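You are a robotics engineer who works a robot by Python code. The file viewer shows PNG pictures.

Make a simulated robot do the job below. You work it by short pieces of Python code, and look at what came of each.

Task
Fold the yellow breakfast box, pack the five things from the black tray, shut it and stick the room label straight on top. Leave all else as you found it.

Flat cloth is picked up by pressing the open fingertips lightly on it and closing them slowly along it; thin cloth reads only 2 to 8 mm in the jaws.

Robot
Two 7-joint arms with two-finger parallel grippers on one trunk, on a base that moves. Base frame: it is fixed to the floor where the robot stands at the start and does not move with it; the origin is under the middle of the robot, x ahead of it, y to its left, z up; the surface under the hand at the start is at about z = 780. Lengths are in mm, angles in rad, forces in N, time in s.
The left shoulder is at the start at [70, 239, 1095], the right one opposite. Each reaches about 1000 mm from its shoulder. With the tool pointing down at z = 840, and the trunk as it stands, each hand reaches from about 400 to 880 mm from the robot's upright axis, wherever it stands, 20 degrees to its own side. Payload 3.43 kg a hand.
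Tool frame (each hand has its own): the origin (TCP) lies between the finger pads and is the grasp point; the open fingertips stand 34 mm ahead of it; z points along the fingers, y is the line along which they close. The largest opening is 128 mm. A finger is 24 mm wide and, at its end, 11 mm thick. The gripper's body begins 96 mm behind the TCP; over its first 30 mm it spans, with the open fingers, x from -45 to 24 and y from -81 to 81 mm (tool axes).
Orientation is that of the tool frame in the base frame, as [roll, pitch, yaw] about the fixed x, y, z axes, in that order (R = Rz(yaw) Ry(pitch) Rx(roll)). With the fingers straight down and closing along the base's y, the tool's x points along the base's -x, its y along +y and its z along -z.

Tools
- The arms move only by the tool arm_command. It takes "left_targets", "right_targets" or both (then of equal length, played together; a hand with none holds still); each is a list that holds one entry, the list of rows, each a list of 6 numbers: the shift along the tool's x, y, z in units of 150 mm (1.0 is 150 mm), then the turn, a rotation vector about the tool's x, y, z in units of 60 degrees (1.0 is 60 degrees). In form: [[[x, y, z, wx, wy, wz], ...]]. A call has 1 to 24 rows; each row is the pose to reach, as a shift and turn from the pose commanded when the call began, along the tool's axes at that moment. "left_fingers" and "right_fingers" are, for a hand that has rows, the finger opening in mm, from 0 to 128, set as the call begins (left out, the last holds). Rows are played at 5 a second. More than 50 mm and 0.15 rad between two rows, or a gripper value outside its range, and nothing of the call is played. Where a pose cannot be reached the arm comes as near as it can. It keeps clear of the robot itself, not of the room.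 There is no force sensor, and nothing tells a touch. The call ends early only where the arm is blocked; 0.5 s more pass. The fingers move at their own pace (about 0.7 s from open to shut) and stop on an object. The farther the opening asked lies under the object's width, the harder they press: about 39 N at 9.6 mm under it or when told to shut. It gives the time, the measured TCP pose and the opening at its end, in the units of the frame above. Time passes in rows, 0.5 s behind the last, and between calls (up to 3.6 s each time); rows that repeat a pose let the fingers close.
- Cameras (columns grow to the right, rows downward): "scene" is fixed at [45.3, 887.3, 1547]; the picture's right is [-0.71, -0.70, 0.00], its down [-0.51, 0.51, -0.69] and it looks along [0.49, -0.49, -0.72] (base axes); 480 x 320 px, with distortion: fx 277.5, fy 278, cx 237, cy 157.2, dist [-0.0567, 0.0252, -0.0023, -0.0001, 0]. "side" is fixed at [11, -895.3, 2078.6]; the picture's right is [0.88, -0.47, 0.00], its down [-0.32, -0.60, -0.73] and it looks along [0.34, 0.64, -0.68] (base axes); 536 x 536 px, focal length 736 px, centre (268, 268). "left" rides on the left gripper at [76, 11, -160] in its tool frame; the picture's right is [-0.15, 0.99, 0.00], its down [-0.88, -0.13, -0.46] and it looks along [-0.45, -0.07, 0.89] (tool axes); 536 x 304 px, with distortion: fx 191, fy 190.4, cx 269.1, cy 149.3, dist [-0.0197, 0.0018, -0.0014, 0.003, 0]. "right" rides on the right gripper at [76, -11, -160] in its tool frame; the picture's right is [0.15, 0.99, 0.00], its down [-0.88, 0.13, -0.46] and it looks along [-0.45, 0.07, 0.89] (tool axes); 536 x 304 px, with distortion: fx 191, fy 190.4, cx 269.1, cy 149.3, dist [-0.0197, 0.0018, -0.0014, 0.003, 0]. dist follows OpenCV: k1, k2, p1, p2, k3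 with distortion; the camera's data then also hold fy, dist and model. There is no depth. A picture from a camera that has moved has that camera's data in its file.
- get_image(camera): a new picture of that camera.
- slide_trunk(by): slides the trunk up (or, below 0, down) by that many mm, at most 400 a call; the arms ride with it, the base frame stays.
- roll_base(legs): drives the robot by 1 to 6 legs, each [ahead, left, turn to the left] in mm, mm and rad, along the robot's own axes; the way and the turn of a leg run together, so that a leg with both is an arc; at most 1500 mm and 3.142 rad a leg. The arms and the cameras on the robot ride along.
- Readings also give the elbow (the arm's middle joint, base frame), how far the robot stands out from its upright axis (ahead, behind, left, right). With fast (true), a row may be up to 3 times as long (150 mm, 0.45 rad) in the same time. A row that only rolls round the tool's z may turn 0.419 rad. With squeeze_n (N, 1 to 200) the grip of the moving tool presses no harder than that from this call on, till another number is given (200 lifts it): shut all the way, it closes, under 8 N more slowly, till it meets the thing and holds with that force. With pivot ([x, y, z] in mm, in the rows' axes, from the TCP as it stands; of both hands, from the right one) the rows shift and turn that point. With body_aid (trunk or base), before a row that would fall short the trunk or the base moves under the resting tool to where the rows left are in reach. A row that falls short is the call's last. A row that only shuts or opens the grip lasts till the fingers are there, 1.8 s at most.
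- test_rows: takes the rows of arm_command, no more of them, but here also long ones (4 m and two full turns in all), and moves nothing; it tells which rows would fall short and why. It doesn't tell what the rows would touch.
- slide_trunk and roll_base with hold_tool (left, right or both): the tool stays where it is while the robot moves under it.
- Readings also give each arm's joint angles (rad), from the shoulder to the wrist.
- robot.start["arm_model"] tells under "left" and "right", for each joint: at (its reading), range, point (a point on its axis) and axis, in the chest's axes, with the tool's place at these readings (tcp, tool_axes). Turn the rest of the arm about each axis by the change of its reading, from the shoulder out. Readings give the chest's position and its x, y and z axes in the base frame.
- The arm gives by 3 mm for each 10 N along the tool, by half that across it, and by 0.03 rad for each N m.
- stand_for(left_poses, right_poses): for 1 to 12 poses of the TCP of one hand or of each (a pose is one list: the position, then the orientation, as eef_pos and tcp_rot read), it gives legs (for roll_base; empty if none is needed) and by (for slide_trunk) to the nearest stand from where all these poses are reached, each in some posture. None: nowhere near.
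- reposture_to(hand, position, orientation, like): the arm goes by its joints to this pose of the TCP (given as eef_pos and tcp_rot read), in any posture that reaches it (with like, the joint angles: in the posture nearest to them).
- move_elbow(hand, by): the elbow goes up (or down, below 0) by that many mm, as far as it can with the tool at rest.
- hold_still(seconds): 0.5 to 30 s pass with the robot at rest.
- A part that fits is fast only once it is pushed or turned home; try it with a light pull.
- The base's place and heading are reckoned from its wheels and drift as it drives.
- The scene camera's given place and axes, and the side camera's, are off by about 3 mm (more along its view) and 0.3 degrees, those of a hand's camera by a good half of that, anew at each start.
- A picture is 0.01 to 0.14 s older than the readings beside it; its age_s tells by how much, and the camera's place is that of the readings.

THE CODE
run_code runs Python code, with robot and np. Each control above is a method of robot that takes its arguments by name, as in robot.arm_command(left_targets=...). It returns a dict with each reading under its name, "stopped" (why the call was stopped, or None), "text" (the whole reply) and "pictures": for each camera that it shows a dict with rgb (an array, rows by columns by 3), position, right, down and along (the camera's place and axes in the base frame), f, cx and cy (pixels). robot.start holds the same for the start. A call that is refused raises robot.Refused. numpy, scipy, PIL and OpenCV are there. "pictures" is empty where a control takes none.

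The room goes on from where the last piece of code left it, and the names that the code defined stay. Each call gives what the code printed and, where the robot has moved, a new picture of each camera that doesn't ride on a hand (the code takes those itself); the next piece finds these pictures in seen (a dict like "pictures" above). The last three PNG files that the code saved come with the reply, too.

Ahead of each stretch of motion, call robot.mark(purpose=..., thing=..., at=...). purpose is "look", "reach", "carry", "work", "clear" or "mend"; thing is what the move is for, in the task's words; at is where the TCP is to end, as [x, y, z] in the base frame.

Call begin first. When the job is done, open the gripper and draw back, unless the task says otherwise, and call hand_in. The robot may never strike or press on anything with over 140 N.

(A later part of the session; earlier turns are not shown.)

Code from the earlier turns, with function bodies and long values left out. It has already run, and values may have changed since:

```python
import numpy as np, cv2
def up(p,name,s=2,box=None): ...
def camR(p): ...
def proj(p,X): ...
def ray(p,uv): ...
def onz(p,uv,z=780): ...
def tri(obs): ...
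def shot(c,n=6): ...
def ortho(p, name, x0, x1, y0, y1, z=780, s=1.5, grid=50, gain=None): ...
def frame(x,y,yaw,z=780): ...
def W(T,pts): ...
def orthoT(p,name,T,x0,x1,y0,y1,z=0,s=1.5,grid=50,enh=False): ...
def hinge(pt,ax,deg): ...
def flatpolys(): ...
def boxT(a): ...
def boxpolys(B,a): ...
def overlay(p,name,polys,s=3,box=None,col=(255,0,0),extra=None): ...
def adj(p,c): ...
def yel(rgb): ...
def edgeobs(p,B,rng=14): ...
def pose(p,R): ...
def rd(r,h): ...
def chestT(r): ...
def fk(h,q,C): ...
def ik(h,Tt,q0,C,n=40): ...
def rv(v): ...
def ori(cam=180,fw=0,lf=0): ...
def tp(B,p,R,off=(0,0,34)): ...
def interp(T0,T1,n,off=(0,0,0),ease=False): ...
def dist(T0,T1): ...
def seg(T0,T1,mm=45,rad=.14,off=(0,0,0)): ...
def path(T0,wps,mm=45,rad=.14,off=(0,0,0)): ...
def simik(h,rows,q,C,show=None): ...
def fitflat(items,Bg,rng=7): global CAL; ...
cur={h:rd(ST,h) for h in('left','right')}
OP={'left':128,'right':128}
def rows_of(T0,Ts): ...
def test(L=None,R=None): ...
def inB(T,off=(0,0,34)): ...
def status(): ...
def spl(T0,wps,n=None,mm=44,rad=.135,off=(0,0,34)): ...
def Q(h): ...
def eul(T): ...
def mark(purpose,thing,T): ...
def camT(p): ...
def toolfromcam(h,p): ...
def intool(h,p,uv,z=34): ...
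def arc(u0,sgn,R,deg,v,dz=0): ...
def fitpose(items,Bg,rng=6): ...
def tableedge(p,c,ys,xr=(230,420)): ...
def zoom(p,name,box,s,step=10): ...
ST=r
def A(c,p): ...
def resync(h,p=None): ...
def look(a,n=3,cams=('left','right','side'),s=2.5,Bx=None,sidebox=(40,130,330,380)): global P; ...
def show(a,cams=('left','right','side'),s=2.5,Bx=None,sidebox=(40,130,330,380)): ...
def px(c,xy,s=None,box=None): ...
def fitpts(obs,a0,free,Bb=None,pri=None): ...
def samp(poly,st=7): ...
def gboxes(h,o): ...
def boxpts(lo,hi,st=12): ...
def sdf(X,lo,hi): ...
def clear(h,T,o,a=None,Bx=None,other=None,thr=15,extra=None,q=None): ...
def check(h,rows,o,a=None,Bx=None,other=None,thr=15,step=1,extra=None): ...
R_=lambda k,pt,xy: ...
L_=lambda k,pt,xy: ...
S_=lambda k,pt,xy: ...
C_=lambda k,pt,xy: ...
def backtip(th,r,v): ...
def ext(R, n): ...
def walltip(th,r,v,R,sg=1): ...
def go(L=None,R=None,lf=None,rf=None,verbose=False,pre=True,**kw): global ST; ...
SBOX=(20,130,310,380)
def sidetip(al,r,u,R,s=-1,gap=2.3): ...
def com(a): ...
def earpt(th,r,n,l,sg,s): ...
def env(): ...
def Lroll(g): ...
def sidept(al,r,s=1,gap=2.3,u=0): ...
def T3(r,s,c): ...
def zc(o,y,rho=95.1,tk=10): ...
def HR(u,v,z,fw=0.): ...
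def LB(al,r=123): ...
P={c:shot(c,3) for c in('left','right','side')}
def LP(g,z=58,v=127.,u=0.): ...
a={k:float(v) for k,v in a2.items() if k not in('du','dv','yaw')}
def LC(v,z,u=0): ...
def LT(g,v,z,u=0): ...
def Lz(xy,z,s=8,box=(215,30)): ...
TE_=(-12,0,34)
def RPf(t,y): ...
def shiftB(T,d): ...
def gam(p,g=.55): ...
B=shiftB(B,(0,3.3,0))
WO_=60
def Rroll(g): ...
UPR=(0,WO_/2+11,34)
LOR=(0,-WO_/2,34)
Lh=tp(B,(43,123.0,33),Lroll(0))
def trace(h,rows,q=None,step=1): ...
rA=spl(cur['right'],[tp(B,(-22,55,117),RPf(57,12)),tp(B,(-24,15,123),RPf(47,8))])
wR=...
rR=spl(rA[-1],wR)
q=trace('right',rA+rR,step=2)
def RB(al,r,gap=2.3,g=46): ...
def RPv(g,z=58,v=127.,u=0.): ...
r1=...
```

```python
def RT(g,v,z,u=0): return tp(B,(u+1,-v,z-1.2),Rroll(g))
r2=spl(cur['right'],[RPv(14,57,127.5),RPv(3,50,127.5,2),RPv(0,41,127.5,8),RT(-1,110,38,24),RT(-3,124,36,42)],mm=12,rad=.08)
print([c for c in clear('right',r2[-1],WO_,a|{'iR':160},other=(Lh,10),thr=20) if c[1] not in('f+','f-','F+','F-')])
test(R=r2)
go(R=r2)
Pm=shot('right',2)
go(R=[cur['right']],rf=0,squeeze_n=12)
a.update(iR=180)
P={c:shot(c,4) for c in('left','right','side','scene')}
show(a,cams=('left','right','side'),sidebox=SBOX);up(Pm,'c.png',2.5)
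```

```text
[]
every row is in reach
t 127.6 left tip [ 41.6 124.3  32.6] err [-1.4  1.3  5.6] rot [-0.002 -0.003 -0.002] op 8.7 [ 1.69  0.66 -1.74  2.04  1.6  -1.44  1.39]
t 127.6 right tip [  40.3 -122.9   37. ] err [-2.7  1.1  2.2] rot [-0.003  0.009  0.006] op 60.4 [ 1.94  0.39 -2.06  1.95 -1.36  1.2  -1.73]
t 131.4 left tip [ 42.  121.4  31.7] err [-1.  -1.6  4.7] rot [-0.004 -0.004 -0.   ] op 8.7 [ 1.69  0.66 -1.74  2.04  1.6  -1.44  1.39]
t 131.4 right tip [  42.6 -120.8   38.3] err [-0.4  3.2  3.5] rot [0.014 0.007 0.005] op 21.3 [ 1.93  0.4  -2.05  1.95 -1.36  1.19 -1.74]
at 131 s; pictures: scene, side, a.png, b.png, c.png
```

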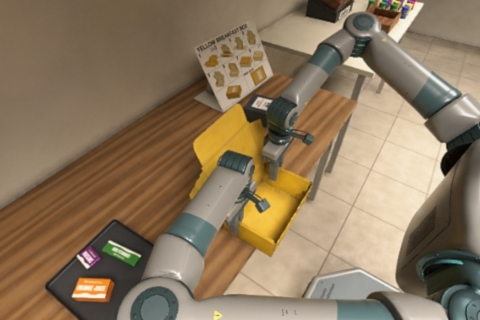

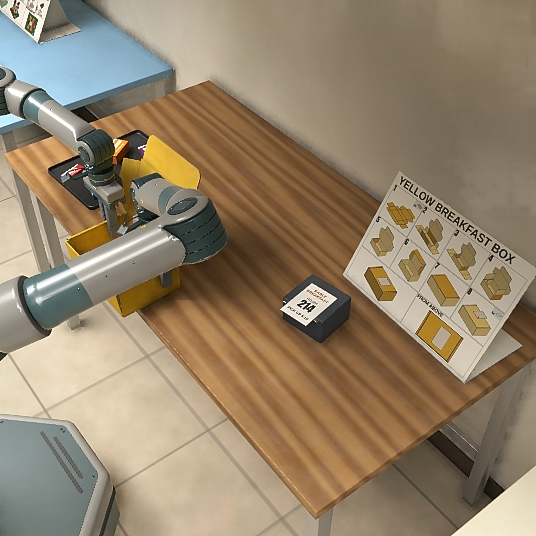

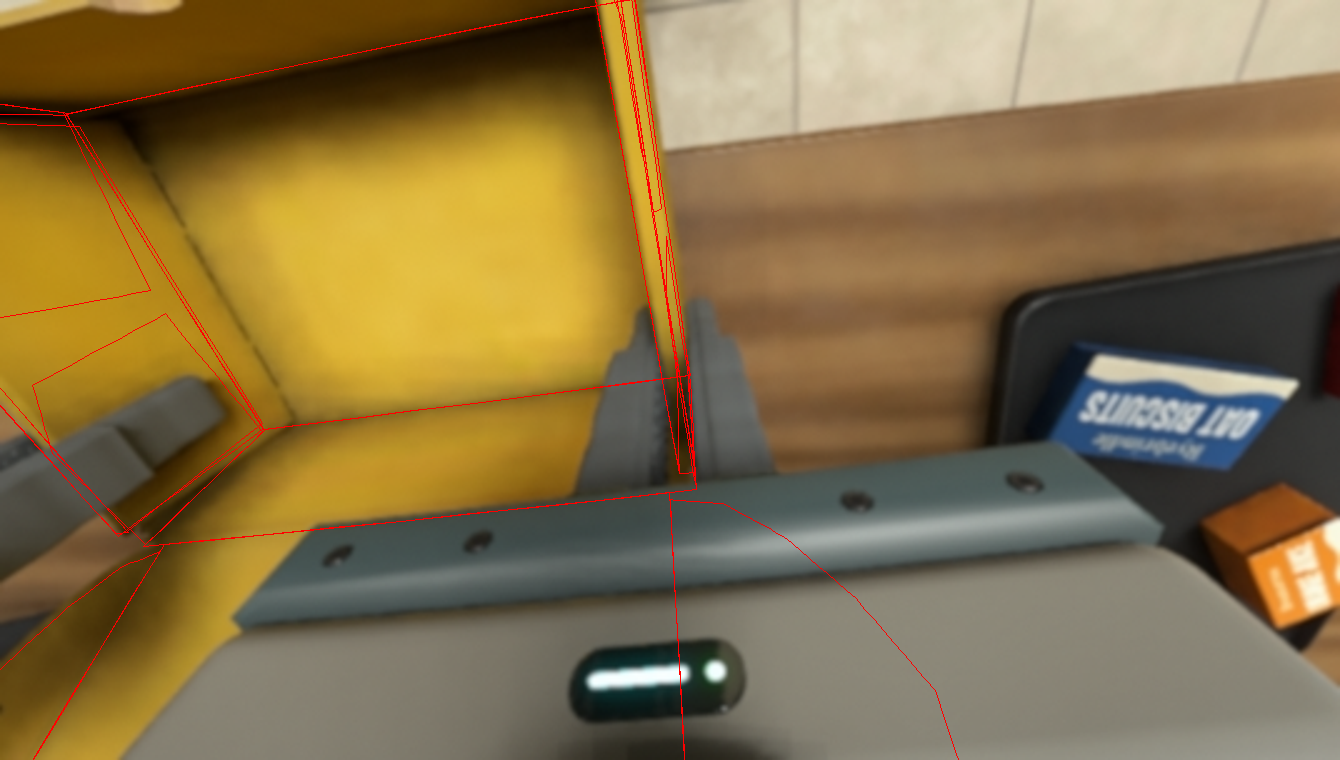

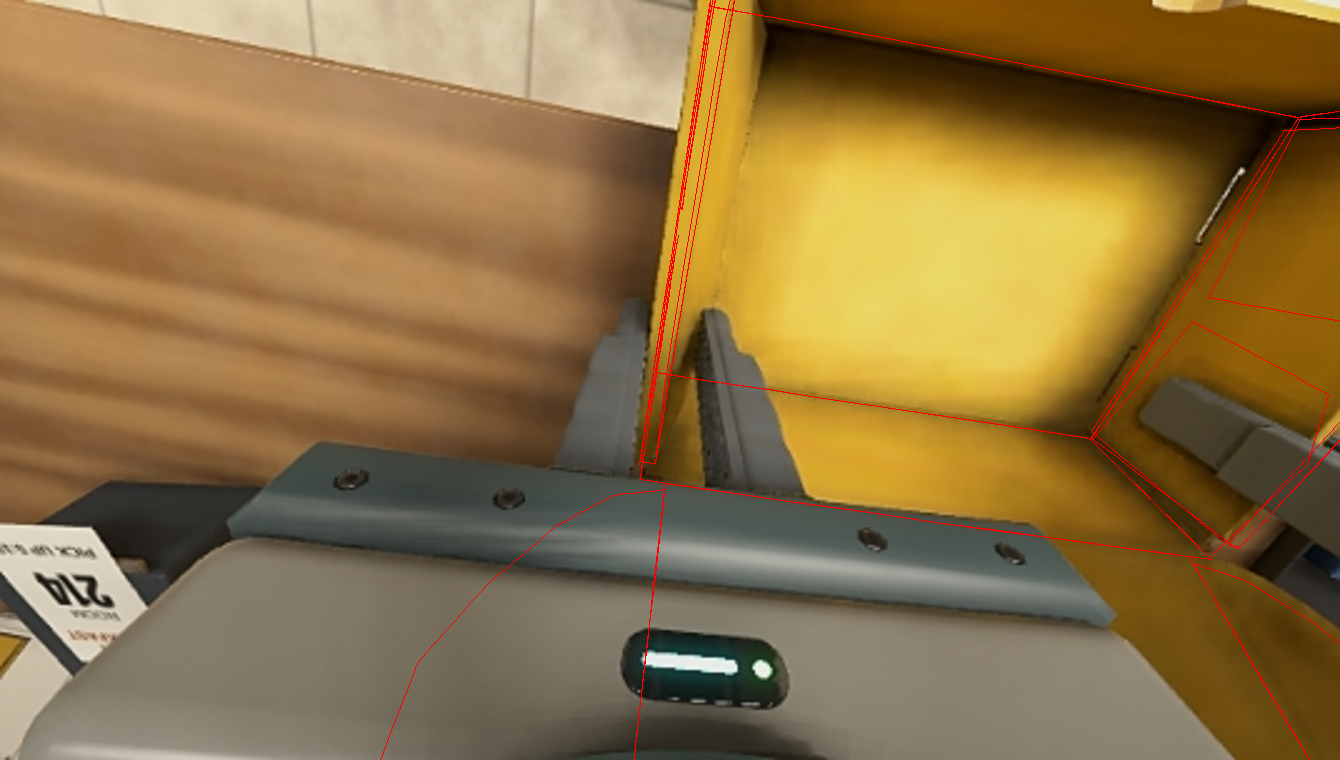

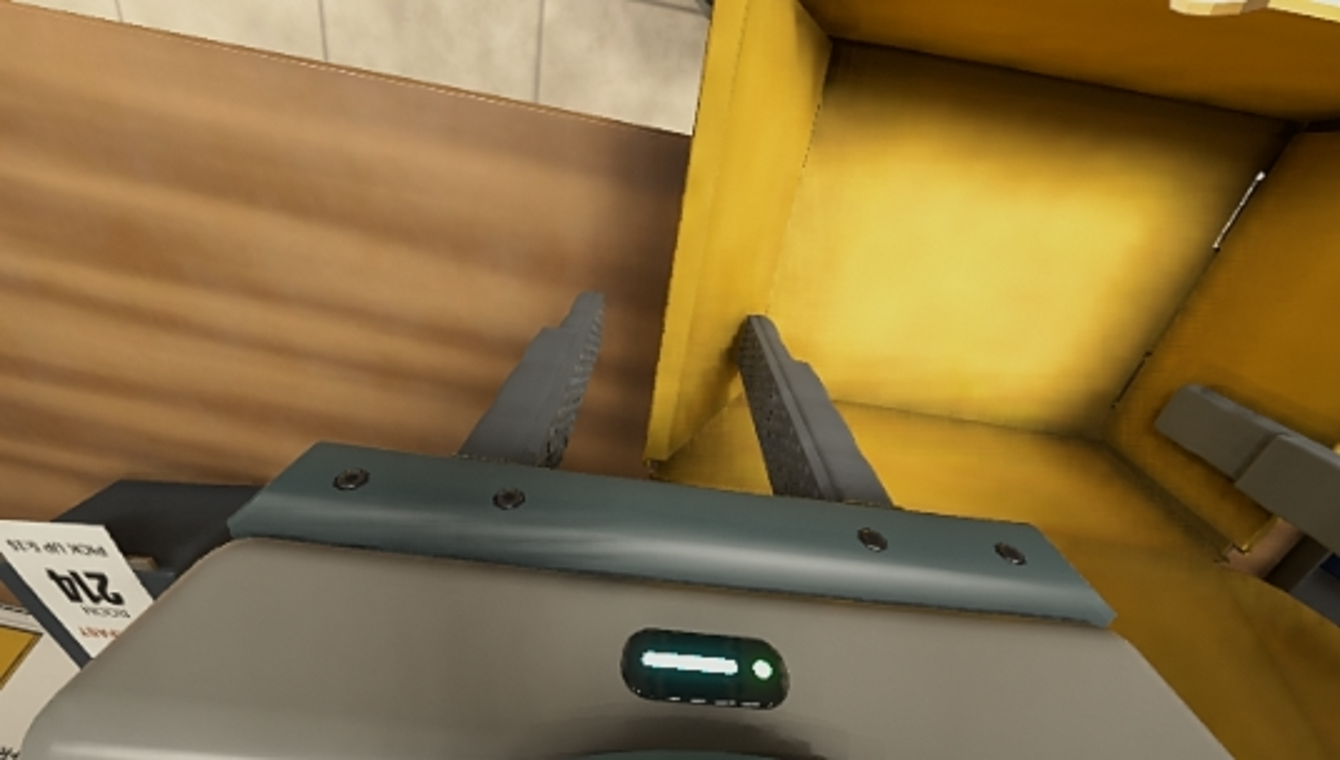

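```python
go(R=[RT(-3,126,37,42)],rf=0,squeeze_n=26)
P={c:shot(c,4) for c in('left','right','side','scene')}
show(a,cams=('left','right','side'),sidebox=SBOX)
```

```text
t 132.4 left tip [ 41.9 121.3  31.7] err [-1.1 -1.7  4.7] rot [-0.004 -0.004 -0.002] op 8.7 [ 1.69  0.66 -1.74  2.04  1.6  -1.44  1.39]
t 132.4 right tip [  41.3 -121.8   39.7] err [-1.7  4.2  3.9] rot [0.023 0.003 0.001] op 13.9 [ 1.93  0.41 -2.04  1.96 -1.37  1.19 -1.73]
at 132 s; pictures: scene, side, a.png, b.png, c.png
```

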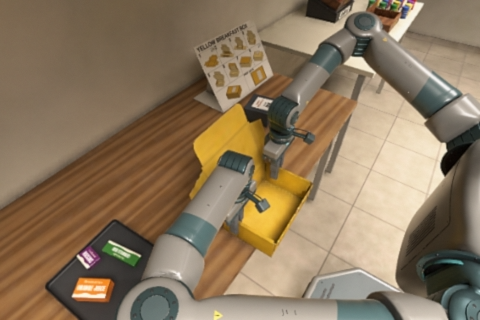

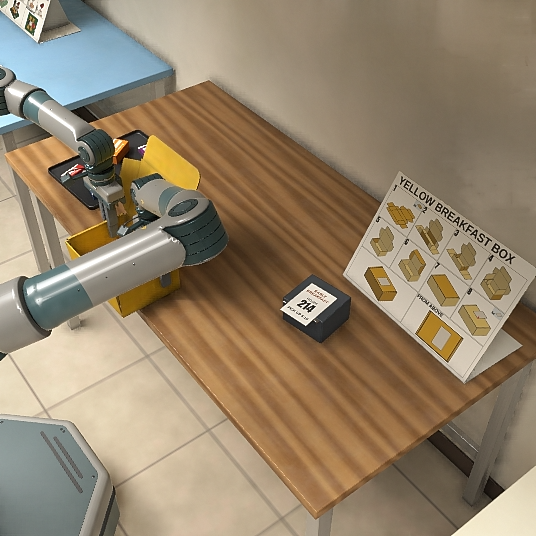

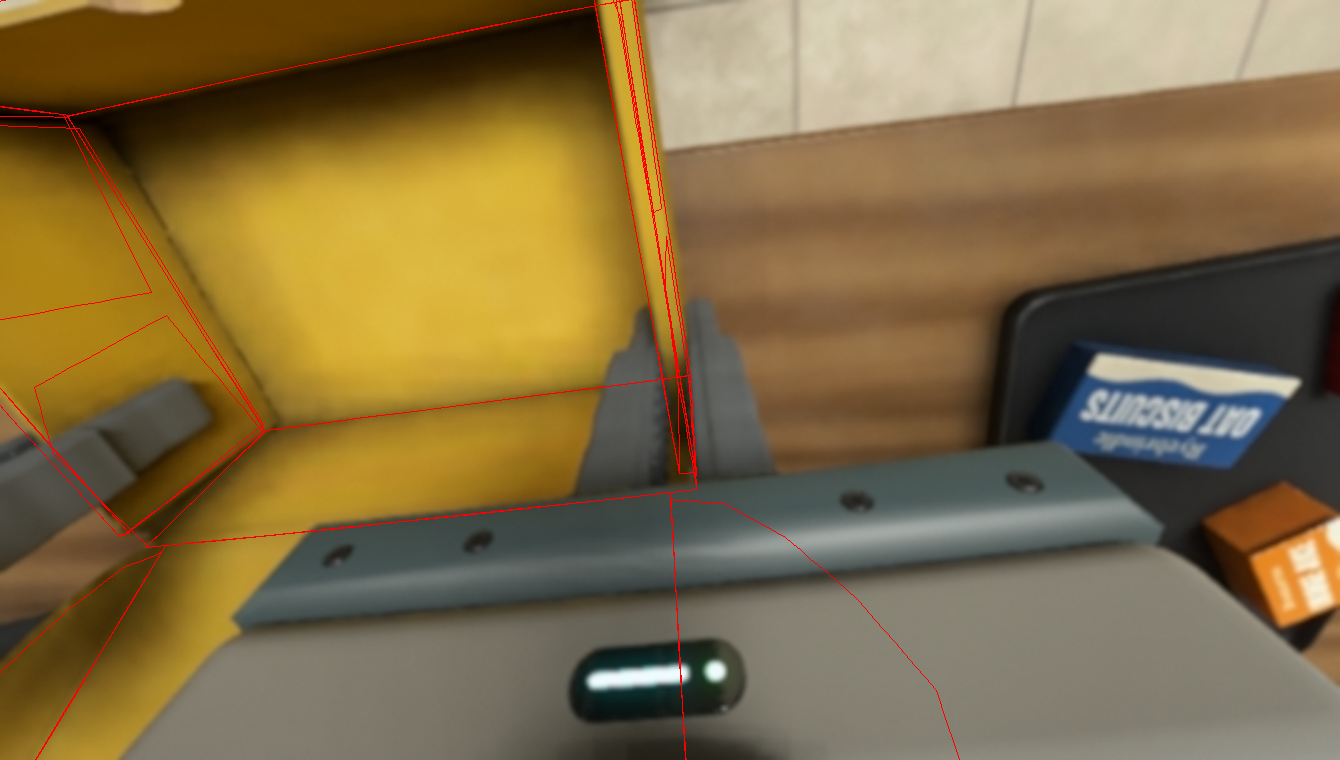

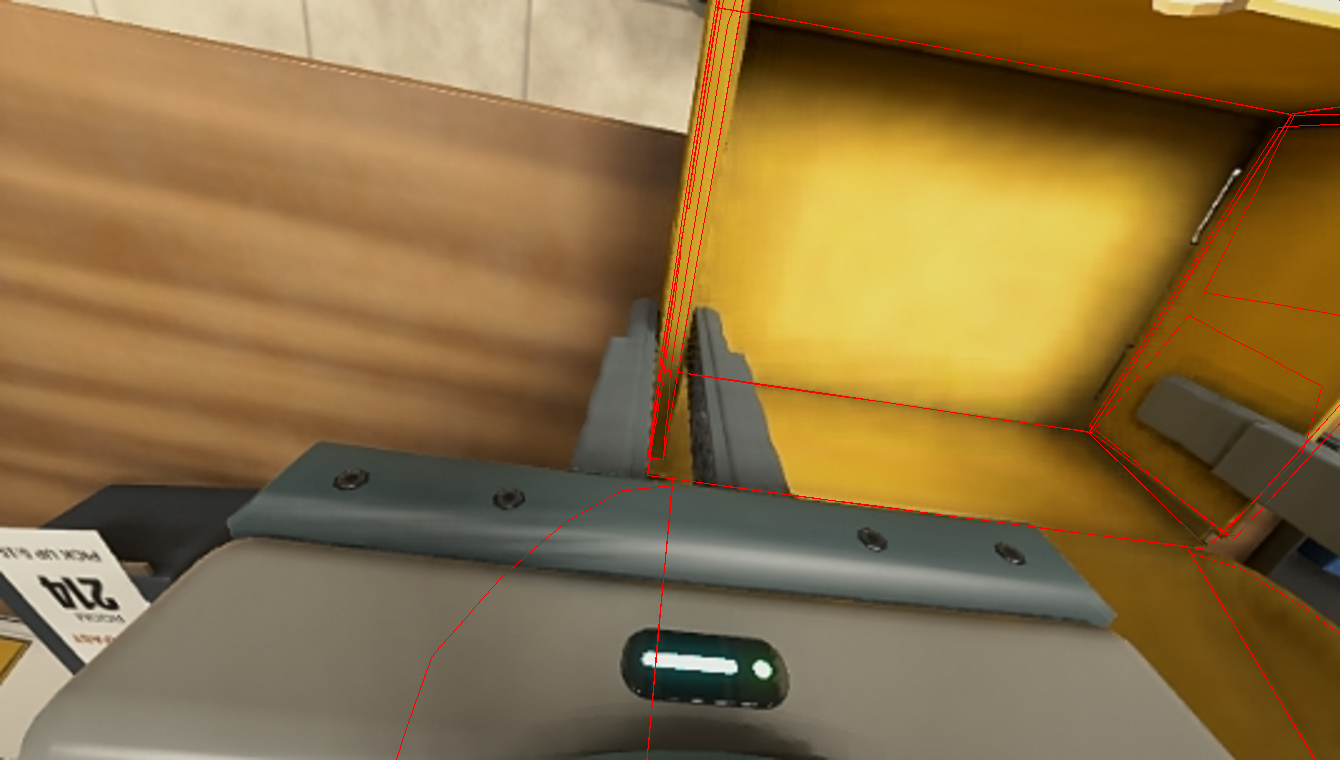

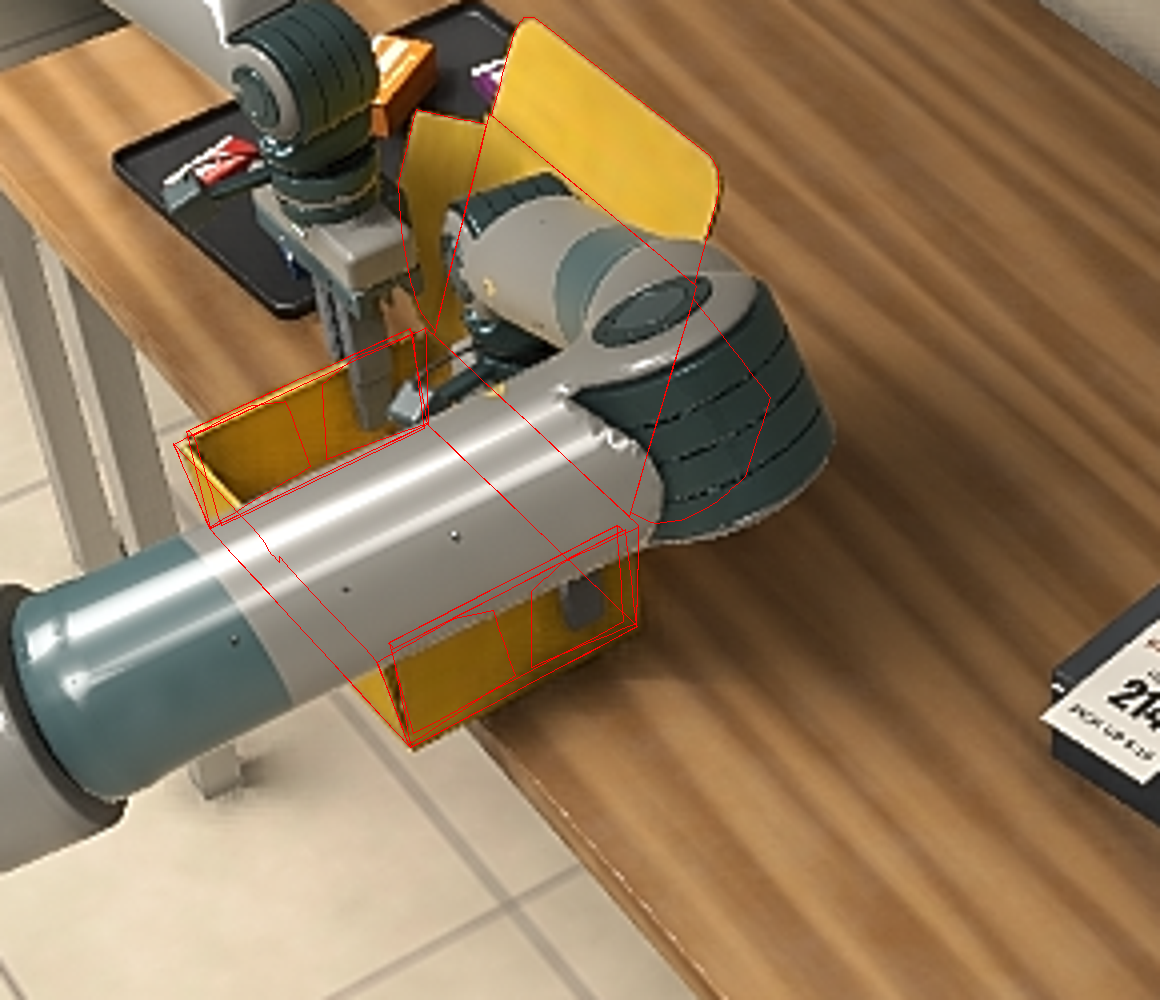

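```python
go(R=[RT(-3,125,40,42),RT(-3,125,41,42)],rf=0,squeeze_n=200)
P={c:shot(c,4) for c in('left','right','side','scene')}
show(a,cams=('left','right'));up(gam(P['left'],.7),'c.png',6,(0,30,150,230))
```

```text
t 133.2 left tip [ 41.1 122.9  31.5] err [-1.9 -0.1  4.5] rot [-0.009 -0.004 -0.   ] op 8.7 [ 1.68  0.67 -1.74  2.04  1.6  -1.44  1.39]
t 133.2 right tip [  42.2 -123.9   42.6] err [-0.8  1.1  2.8] rot [0.021 0.004 0.004] op 8.8 [ 1.94  0.41 -2.04  1.96 -1.36  1.19 -1.74]
at 133 s; pictures: scene, side, a.png, b.png, c.png
```

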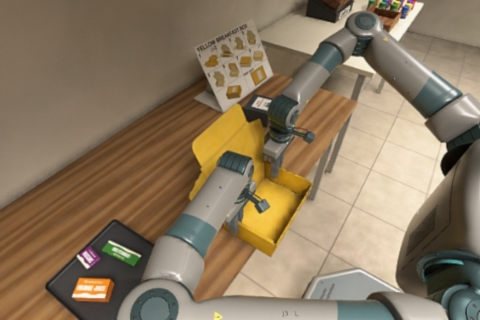

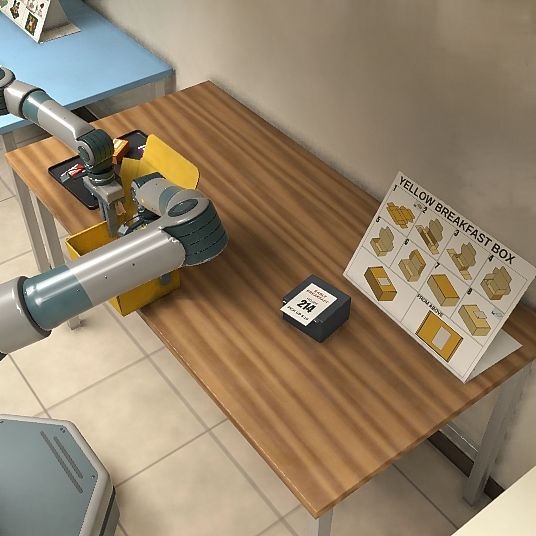

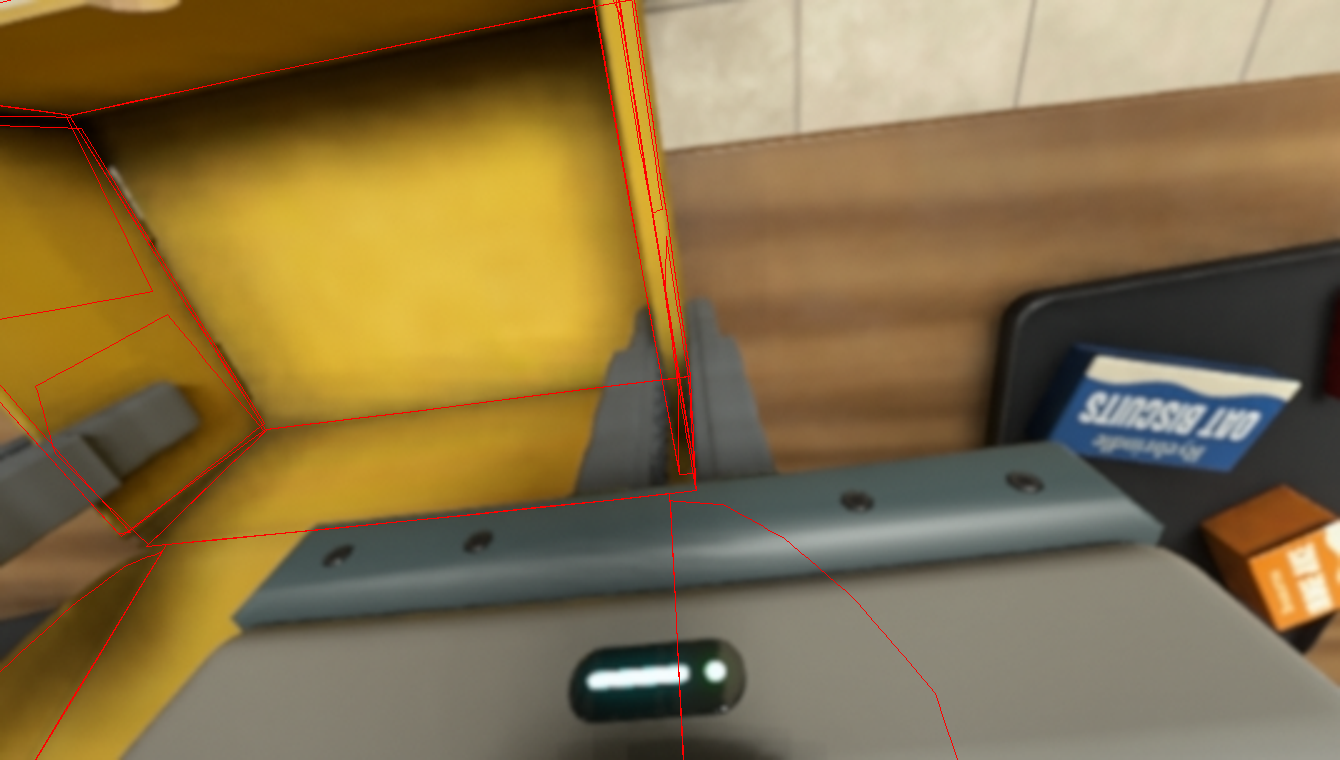

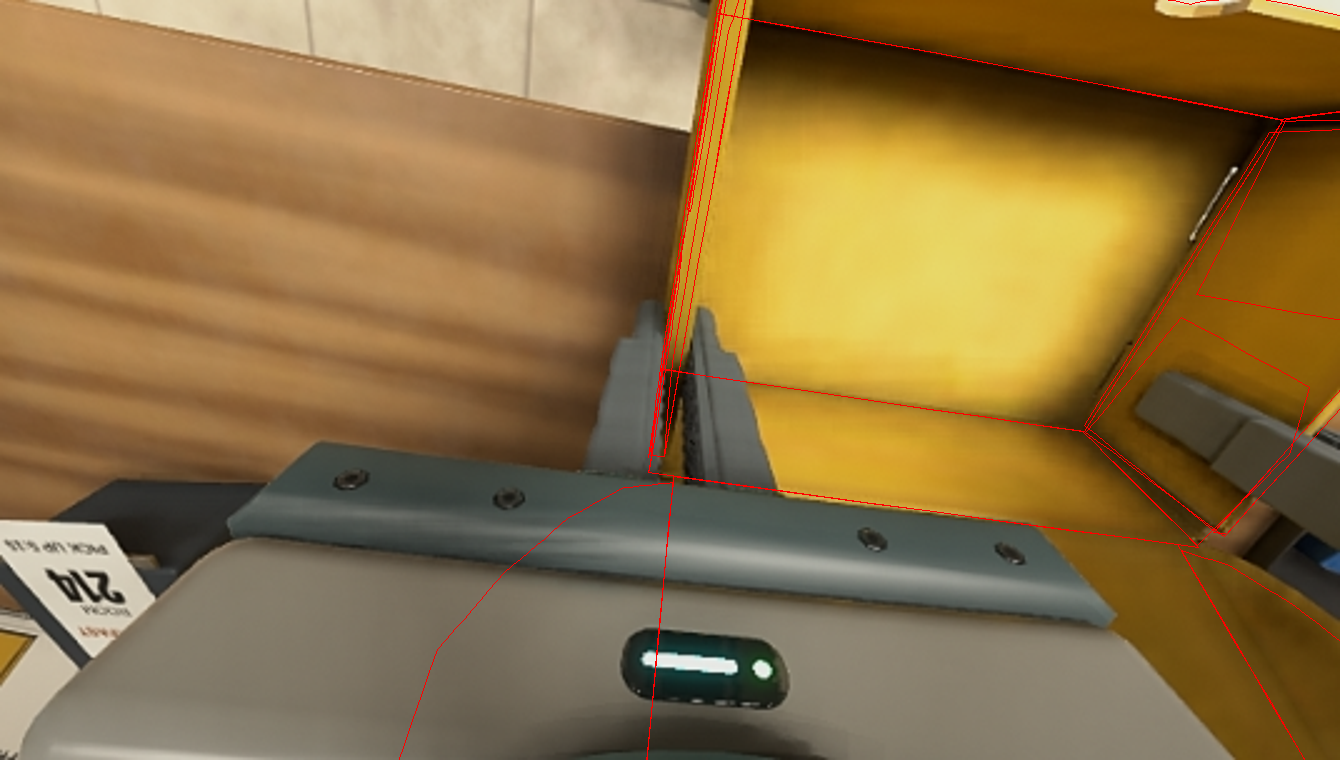

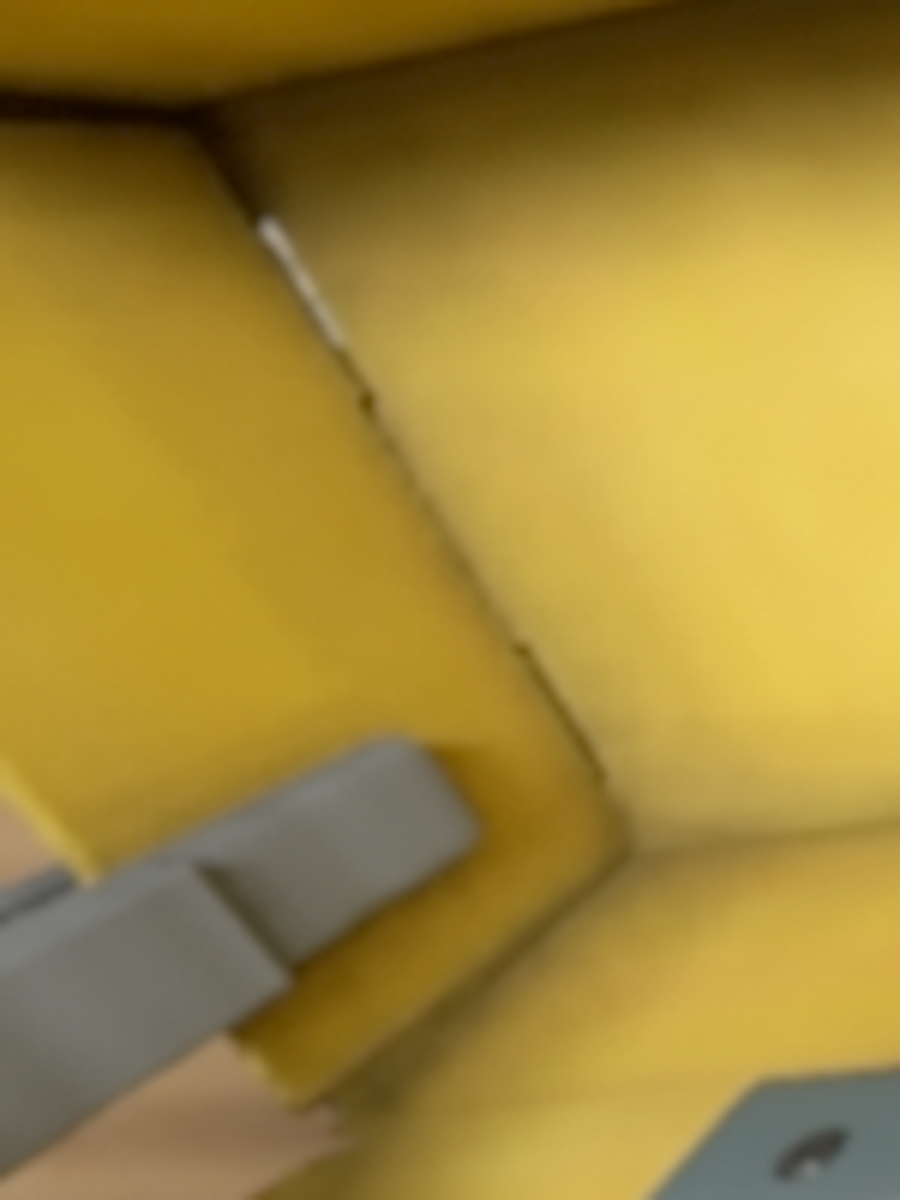

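```python
def LPf(t,y,az=270): return rv([0,0,y])@ori(az,0,t)
LPr=LPf(62,15)
Rh=rd(ST,'right')
L0=cur['left']
wL=[shiftB(L0,(0,0,35)),shiftB(L0,(-2,-2,70)),tp(B,(20,75,120),LPf(16,2,210)),tp(B,(-14,5,116),LPf(42,9,250)),tp(B,(-25,-72,104),LPf(60,15),TE_),tp(B,(-12,-115,94),LPr,TE_)]
rL=spl(L0,wL)
check('left',rL,24,a,other=(Rh,9),thr=14);test(L=rL);trace('left',rL,step=2)
```

```text
0 [ 43. 123.  71.] f-/iL:7 f-/bL:8 f+/oL:9 f+/bL:10 f+/beL:10
1 [ 40. 119. 101.] 
2 [ 36. 111. 110.] 
3 [ 31. 101. 115.] 
4 [ 26.  89. 119.] 
5 [ 21.  77. 120.] 
6 [ 16.  67. 120.] 
7 [ 11.  58. 119.] 
8 [  5.  49. 119.] 
9 [ -0.  40. 118.] 
10 [ -5.  30. 117.] 
11 [-10.  19. 117.] 
12 [-14.   6. 116.] 
13 [-17. -10. 116.] 
14 [-20. -28. 115.] 
15 [-23. -51. 115.] F-/o_body:31
16 [-23. -79. 114.] F-/o_body:29
17 [ -11. -120.  105.] fore/front:0 fore/feL:1 fore/oL:7 fore/bL:8 f+/bR:10 f+/iR:11 fore/iL:11 f+/oR:12
every row is in reach
0 [ 43. 123.  71.] [ 1.74  0.66 -1.71  2.02  1.68 -1.48  1.36] e0 [-59. 444. 367.]
2 [ 36. 111. 110.] [ 1.78  0.69 -1.65  2.03  1.77 -1.47  1.51] e0 [-68. 455. 381.]
4 [ 26.  89. 119.] [ 1.77  0.73 -1.62  2.07  1.79 -1.37  1.76] e0 [-76. 466. 378.]
6 [ 16.  67. 120.] [ 1.74  0.76 -1.6   2.11  1.79 -1.25  2.01] e0 [-84. 479. 368.]
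8 [  5.  49. 119.] [ 1.7   0.81 -1.59  2.16  1.78 -1.12  2.23] e0 [-95. 495. 352.]
10 [ -5.  30. 117.] [ 1.65  0.86 -1.59  2.24  1.72 -0.97  2.5 ] e0 [-106.  509.  337.]
12 [-14.   6. 116.] [ 1.61  0.87 -1.59  2.32  1.55 -0.83  2.85] e0 [-111.  515.  321.]
14 [-20. -28. 115.] [ 0.8   0.6  -0.66  2.37  1.32 -1.37  3.  ] e1 [-132.  438.   81.]
16 [-23. -79. 114.] [ 0.46  0.07 -0.26  2.41  1.04 -1.79  2.96] e0 [-198.  230.  -59.]
17 [ -11. -120.  105.] [ 0.42 -0.04 -0.3   2.34  0.92 -1.76  2.86] e0 [-213.  185.  -67.]
at 133 s; pictures: scene, side
```

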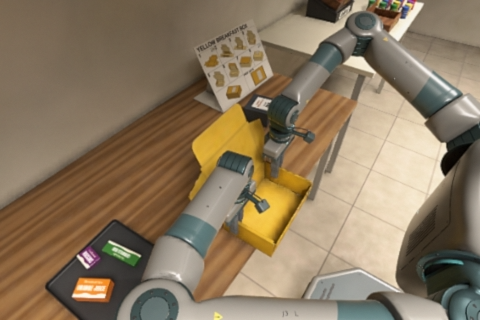

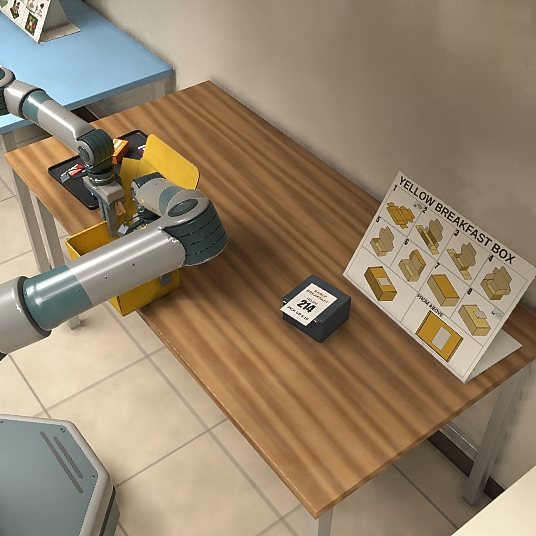

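```python
TEL=(0,11,34)
for t,y in[(50,15),(54,15),(56,20),(50,22)]:
    R_p=LPf(t,y,180);T=tp(B,(-16,-121,82),R_p,TEL)
    print(t,y,[c for c in clear('left',T,0,a,other=(Rh,9),thr=16) if c[1][0] not in 'fF' or c[2].startswith('o_')][:7])
LPr=LPf(54,17,180)
rA=[shiftB(L0,(0,0,35)),shiftB(L0,(-2,-2,70))]
wL=[tp(B,(18,60,116),LPf(14,3,180)),tp(B,(-14,-15,112),LPf(36,11,180)),tp(B,(-22,-80,102),LPf(52,16,180),TEL),tp(B,(-16,-118,93),LPr,TEL)]
rL=spl(rA[-1],wL)
check('left',rL,0,a,other=(Rh,9),thr=14);test(L=rA+rL);trace('left',rA+rL,step=2)
```

```text
50 15 [(1.5, 'body', 'o_body'), (3.7, 'body', 'o_flange'), (20.6, 'body', 'o_cam'), (26.9, 'body', 'o_wrist'), (30.4, 'f-', 'o_F-'), (32.2, 'f+', 'o_F-'), (32.7, 'f+', 'o_F+')]
54 15 [(3.1, 'body', 'o_body'), (14.6, 'body', 'o_flange'), (30.7, 'f-', 'o_F-'), (31.4, 'body', 'o_cam'), (32.4, 'f+', 'o_F-'), (32.7, 'f-', 'o_F+'), (32.8, 'f+', 'o_F+')]
56 20 [(10.8, 'body', 'o_body'), (22.7, 'body', 'o_flange'), (30.1, 'f-', 'o_F-'), (31.8, 'f-', 'o_F+'), (32.5, 'f+', 'o_F+'), (32.5, 'f+', 'o_F-'), (32.7, 'body', 'o_cam')]
50 22 [(7.5, 'body', 'o_flange'), (7.9, 'body', 'o_body'), (16.4, 'body', 'o_cam'), (29.1, 'body', 'o_wrist'), (29.1, 'f-', 'o_F-'), (31.3, 'f-', 'o_F+'), (32.0, 'f+', 'o_F-')]
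0 [ 28.  87. 111.] 
1 [ 16.  56. 116.] 
2 [  4.  31. 115.] 
3 [ -7.   9. 113.] 
4 [-14. -17. 112.] 
5 [-18. -48. 111.] F-/o_body:32
6 [-20. -82. 111.] body/o_body:26
7 [ -14. -124.  102.] body/o_body:7 f+/bR:9 f+/iR:10 f+/oR:11 body/o_flange:18 f-/o_F-:30 body/o_wrist:31 f-/o_F+:32
every row is in reach
0 [ 43. 123.  62.] [ 1.72  0.66 -1.71  2.02  1.66 -1.47  1.36] e0 [-58. 444. 362.]
2 [ 28.  87. 111.] [ 1.76  0.67 -1.63  2.06  1.75 -1.43  1.42] e0 [-63. 448. 378.]
4 [  4.  31. 115.] [ 1.69  0.72 -1.56  2.18  1.69 -1.2   1.58] e0 [-71. 465. 354.]
6 [-14. -17. 112.] [ 1.59  0.76 -1.53  2.31  1.47 -0.97  1.81] e0 [-78. 477. 318.]
8 [-20. -82. 111.] [ 1.42  0.7  -1.5   2.39  1.05 -0.83  2.13] e0 [-67. 458. 262.]
9 [ -14. -124.  102.] [ 1.35  0.6  -1.49  2.35  0.89 -0.85  2.23] e0 [-48. 420. 234.]
at 133 s; pictures: scene, side
```

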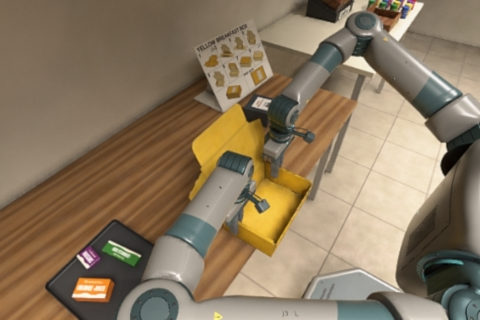

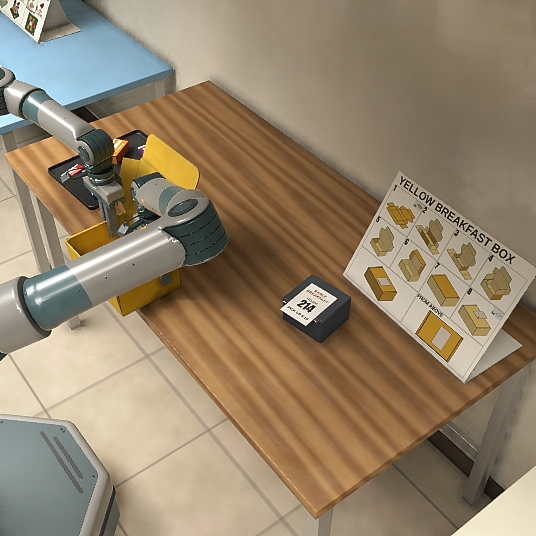

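```python
res=[]
for az in(155,170,180,195,210):
  for t in(52,57,62):
    for y in(15,22,28):
        R_p=LPf(t,y,az)
        cs=np.array([[x,yy,34] for x in(-12,12) for yy in(-11,11)]);lo=cs[np.argmin(cs@R_p[2])] if az!=180 else np.array(TEL)
        T=tp(B,(-18,-121,82),R_p,lo)
        c=[c for c in clear('left',T,0,a,other=(Rh,9),thr=30) if c[1][0] not in 'fF' or c[2].startswith('o_')]
        q,e,er,pt=ik('left',T,np.array([1.35,.6,-1.49,2.35,.89,-.85,2.23]),chestT(ST))
        res.append((c[0][0],az,t,y,c[0][1:],q.round(2).tolist(),round(e)))
for r in sorted(res,reverse=True)[:12]: print(r)
```

```text
(25.8, 155, 57, 28, ('body', 'front'), [1.33, 0.56, -1.56, 2.43, 0.56, -1.0, 2.15], 0)
(25.7, 155, 62, 22, ('f+', 'o_F+'), [1.28, 0.63, -1.55, 2.4, 0.54, -0.79, 2.02], 0)
(25.3, 155, 57, 22, ('f+', 'o_F+'), [1.36, 0.59, -1.57, 2.39, 0.66, -0.85, 2.01], 0)
(25.0, 155, 62, 15, ('body', 'o_body'), [1.34, 0.66, -1.59, 2.33, 0.72, -0.62, 1.84], 0)
(20.5, 155, 52, 22, ('body', 'o_flange'), [1.43, 0.56, -1.59, 2.36, 0.78, -0.9, 2.0], 0)
(18.7, 155, 52, 28, ('body', 'o_cam'), [1.41, 0.52, -1.57, 2.41, 0.69, -1.04, 2.14], 0)
(18.5, 155, 57, 15, ('body', 'o_body'), [1.41, 0.62, -1.61, 2.32, 0.82, -0.68, 1.82], 0)
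(18.4, 170, 57, 22, ('body', 'o_body'), [1.3, 0.6, -1.51, 2.38, 0.7, -0.88, 2.2], 0)
(17.0, 155, 62, 28, ('body', 'front'), [1.25, 0.59, -1.54, 2.45, 0.43, -0.96, 2.15], 0)
(16.5, 180, 52, 28, ('body', 'o_body'), [1.3, 0.51, -1.46, 2.42, 0.7, -1.12, 2.5], 0)
(15.2, 180, 57, 28, ('body', 'front'), [1.22, 0.54, -1.45, 2.45, 0.58, -1.07, 2.5], 0)
(15.0, 180, 57, 22, ('body', 'front'), [1.25, 0.59, -1.46, 2.4, 0.69, -0.93, 2.36], 0)
at 133 s; pictures: none, as the robot has not moved
```

```python
LPr=LPf(57,20,157);TEL=(12,11,34)
cs=np.array([[x,yy,34] for x in(-12,12) for yy in(-11,11)]);print(cs,(cs@LPr.T).round(1))
wL=[tp(B,(18,60,116),LPf(14,3,176)),tp(B,(-12,-15,114),LPf(37,12,167)),tp(B,(-26,-82,102),LPf(55,19,158),TEL),tp(B,(-22,-119,92),LPr,TEL)]
rL=spl(rA[-1],wL)
check('left',rL,0,a,other=(Rh,9),thr=14)
mark('work','yellow breakfast box: press right inner wall down',rL[-1])
go(L=rA,R=[RT(-3,125,38,42),RT(-3,125,36,42)],lf=24,rf=0,squeeze_n=15)
go(L=rL,lf=0)
P={c:shot(c,5) for c in('left','right')}
Tc=toolfromcam('left',P['left'])
tips=[W(Tc,[[-12,s*0,34],[12,s*0,34],[12,s*11,34],[-12,s*11,34]]) for s in(1,-1)]
overlay(A('right',P['right']),'b.png',[],8,(225,0,355,140),extra=tips);up(gam(P['left'],.7),'a.png',2.5)
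print(W(np.linalg.inv(B),tips[0]).round(1))
```

```text
[[-12 -11  34]
 [-12  11  34]
 [ 12 -11  34]
 [ 12  11  34]] [[ 18.9 -32.1  -6.1]
 [ 23.2 -18.8 -23.1]
 [ -3.7 -34.8 -14. ]
 [  0.7 -21.5 -30.9]]
0 [ 29.  89. 110.] 
1 [ 18.  60. 116.] 
2 [  7.  36. 116.] 
3 [ -3.  15. 115.] 
4 [-11.  -7. 114.] 
5 [-14. -31. 114.] 
6 [-16. -57. 114.] F-/o_body:34
7 [-17. -86. 114.] 
8 [ -13. -124.  104.] f+/bR:8 f+/iR:9 f+/oR:11 f+/o_F+:29 body/o_flange:29 body/o_body:30 f+/o_F-:31 body/o_wrist:31
t 134.2 left tip [ 38.4 123.4 101.7] err [-2.6  2.4  4.7] rot [-0.005  0.001 -0.001] op 23.9 [ 1.78  0.67 -1.66  2.04  1.73 -1.53  1.38]
t 134.2 right tip [  43.1 -124.6   37.6] err [0.1 0.4 2.8] rot [0.011 0.003 0.004] op 10.0 [ 1.93  0.41 -2.04  1.96 -1.37  1.2  -1.73]
t 136.6 left tip [ -14.6 -121.6  101.4] err [-1.7  2.7 -3. ] rot [ 0.003 -0.002 -0.003] op 0.0 [ 1.28  0.6  -1.45  2.4   0.77 -0.9   1.91]
t 136.6 right tip [  43.2 -124.4   37.5] err [0.2 0.6 2.7] rot [0.011 0.002 0.002] op 10.1 [ 1.94  0.4  -2.06  1.96 -1.37  1.18 -1.73]
[[  -2.1 -119.7  103.6]
 [ -24.6 -122.4   95.7]
 [ -22.4 -115.7   87.2]
 [   0.1 -113.    95.2]]
at 137 s; pictures: scene, side, b.png, a.png
```

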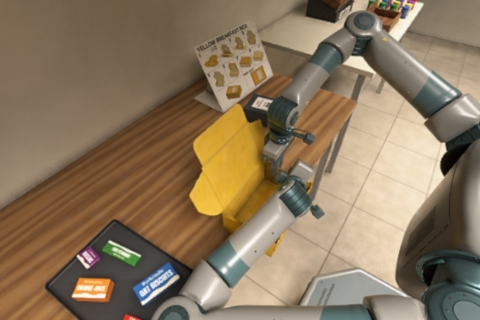

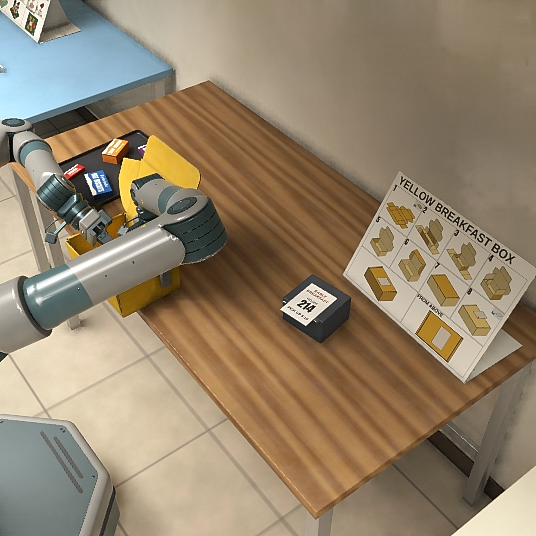

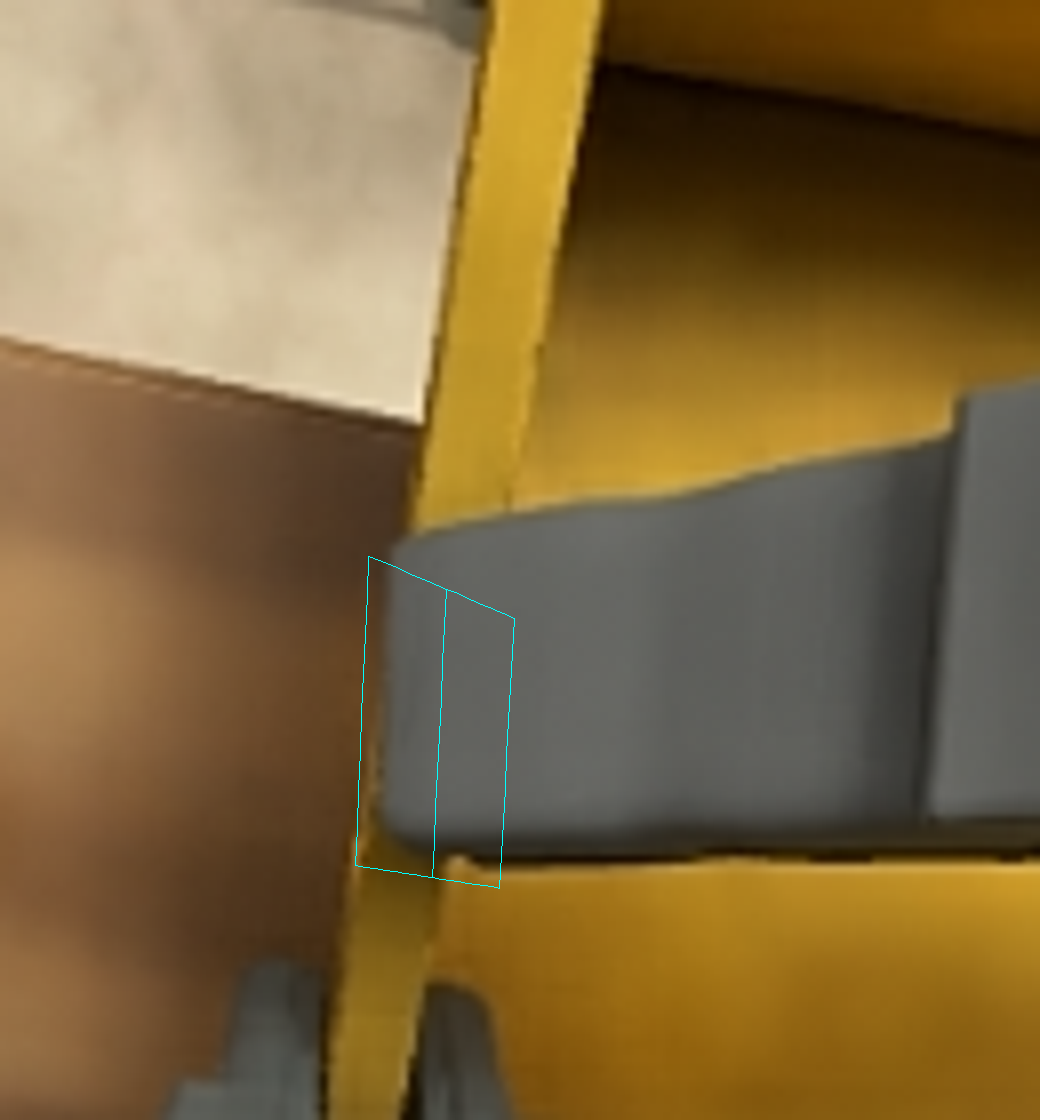

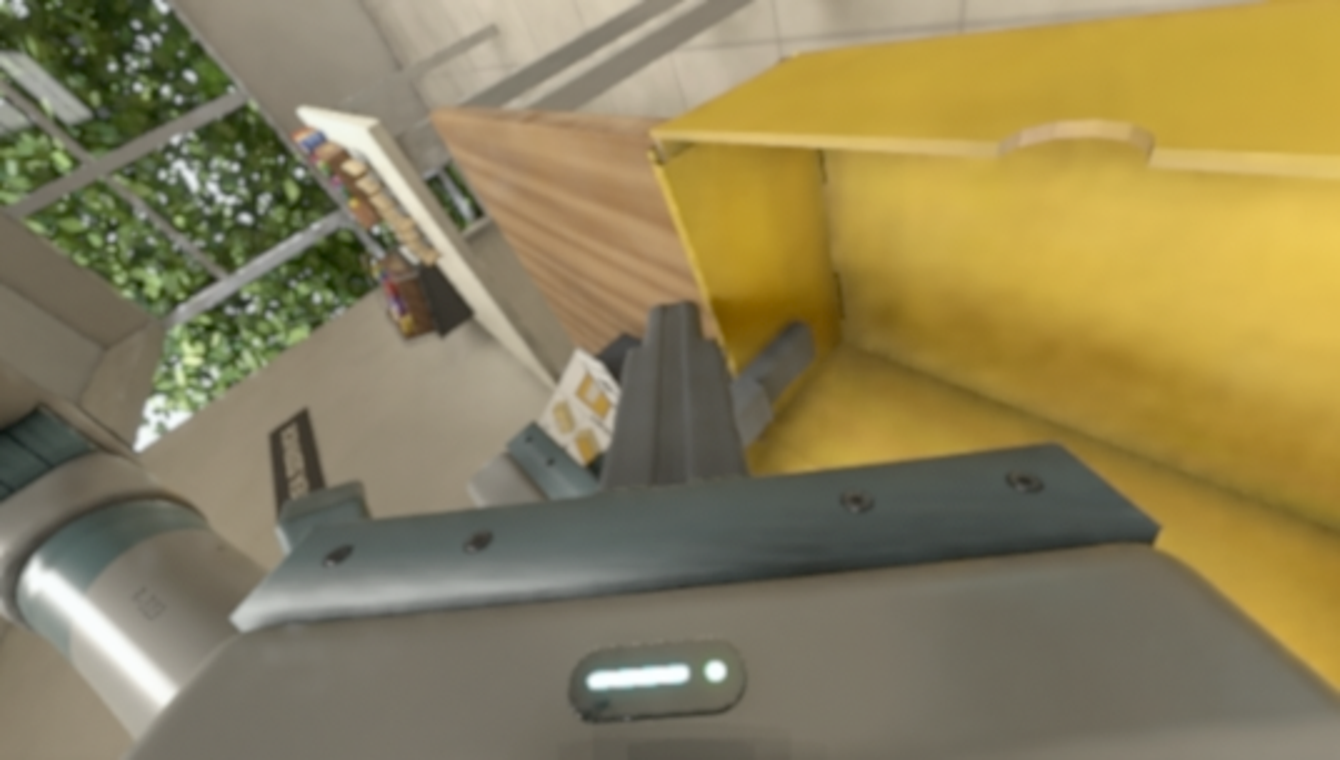

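```python
import inspect
status()
print(a, OP)
```

```text
t 136.6 left tip [ -14.6 -121.6  101.4] err [-1.7  2.7 -3. ] rot [ 0.003 -0.002 -0.003] op 0.0 [ 1.28  0.6  -1.45  2.4   0.77 -0.9   1.91]
t 136.6 right tip [  43.2 -124.4   37.5] err [0.2 0.6 2.7] rot [0.011 0.002 0.002] op 10.1 [ 1.94  0.4  -2.06  1.96 -1.37  1.18 -1.73]
{'back': 83, 'lid': -16, 'oL': 90, 'dR': -9.0, 'beL': 90, 'beR': 90, 'front': 83, 'feR': 90, 'oR': 90, 'iR': 180, 'feL': 90, 'iL': 180} {'left': 0, 'right': 0}
at 137 s; pictures: none, as the robot has not moved
```

```python
look(a,3,('left','right','side'),sidebox=SBOX)
print(inB(rd(ST,'left'),TEL), inB(cur['left'],TEL))
print((np.linalg.inv(B)@cur['left'])[:3,:3].round(2))
```

```text
[ -23.632 -116.218   88.997] [ -22. -119.   92.]
[[-0.94  0.2   0.29]
 [-0.11  0.6  -0.79]
 [-0.33 -0.77 -0.54]]
at 137 s; pictures: a.png, b.png, c.png
```

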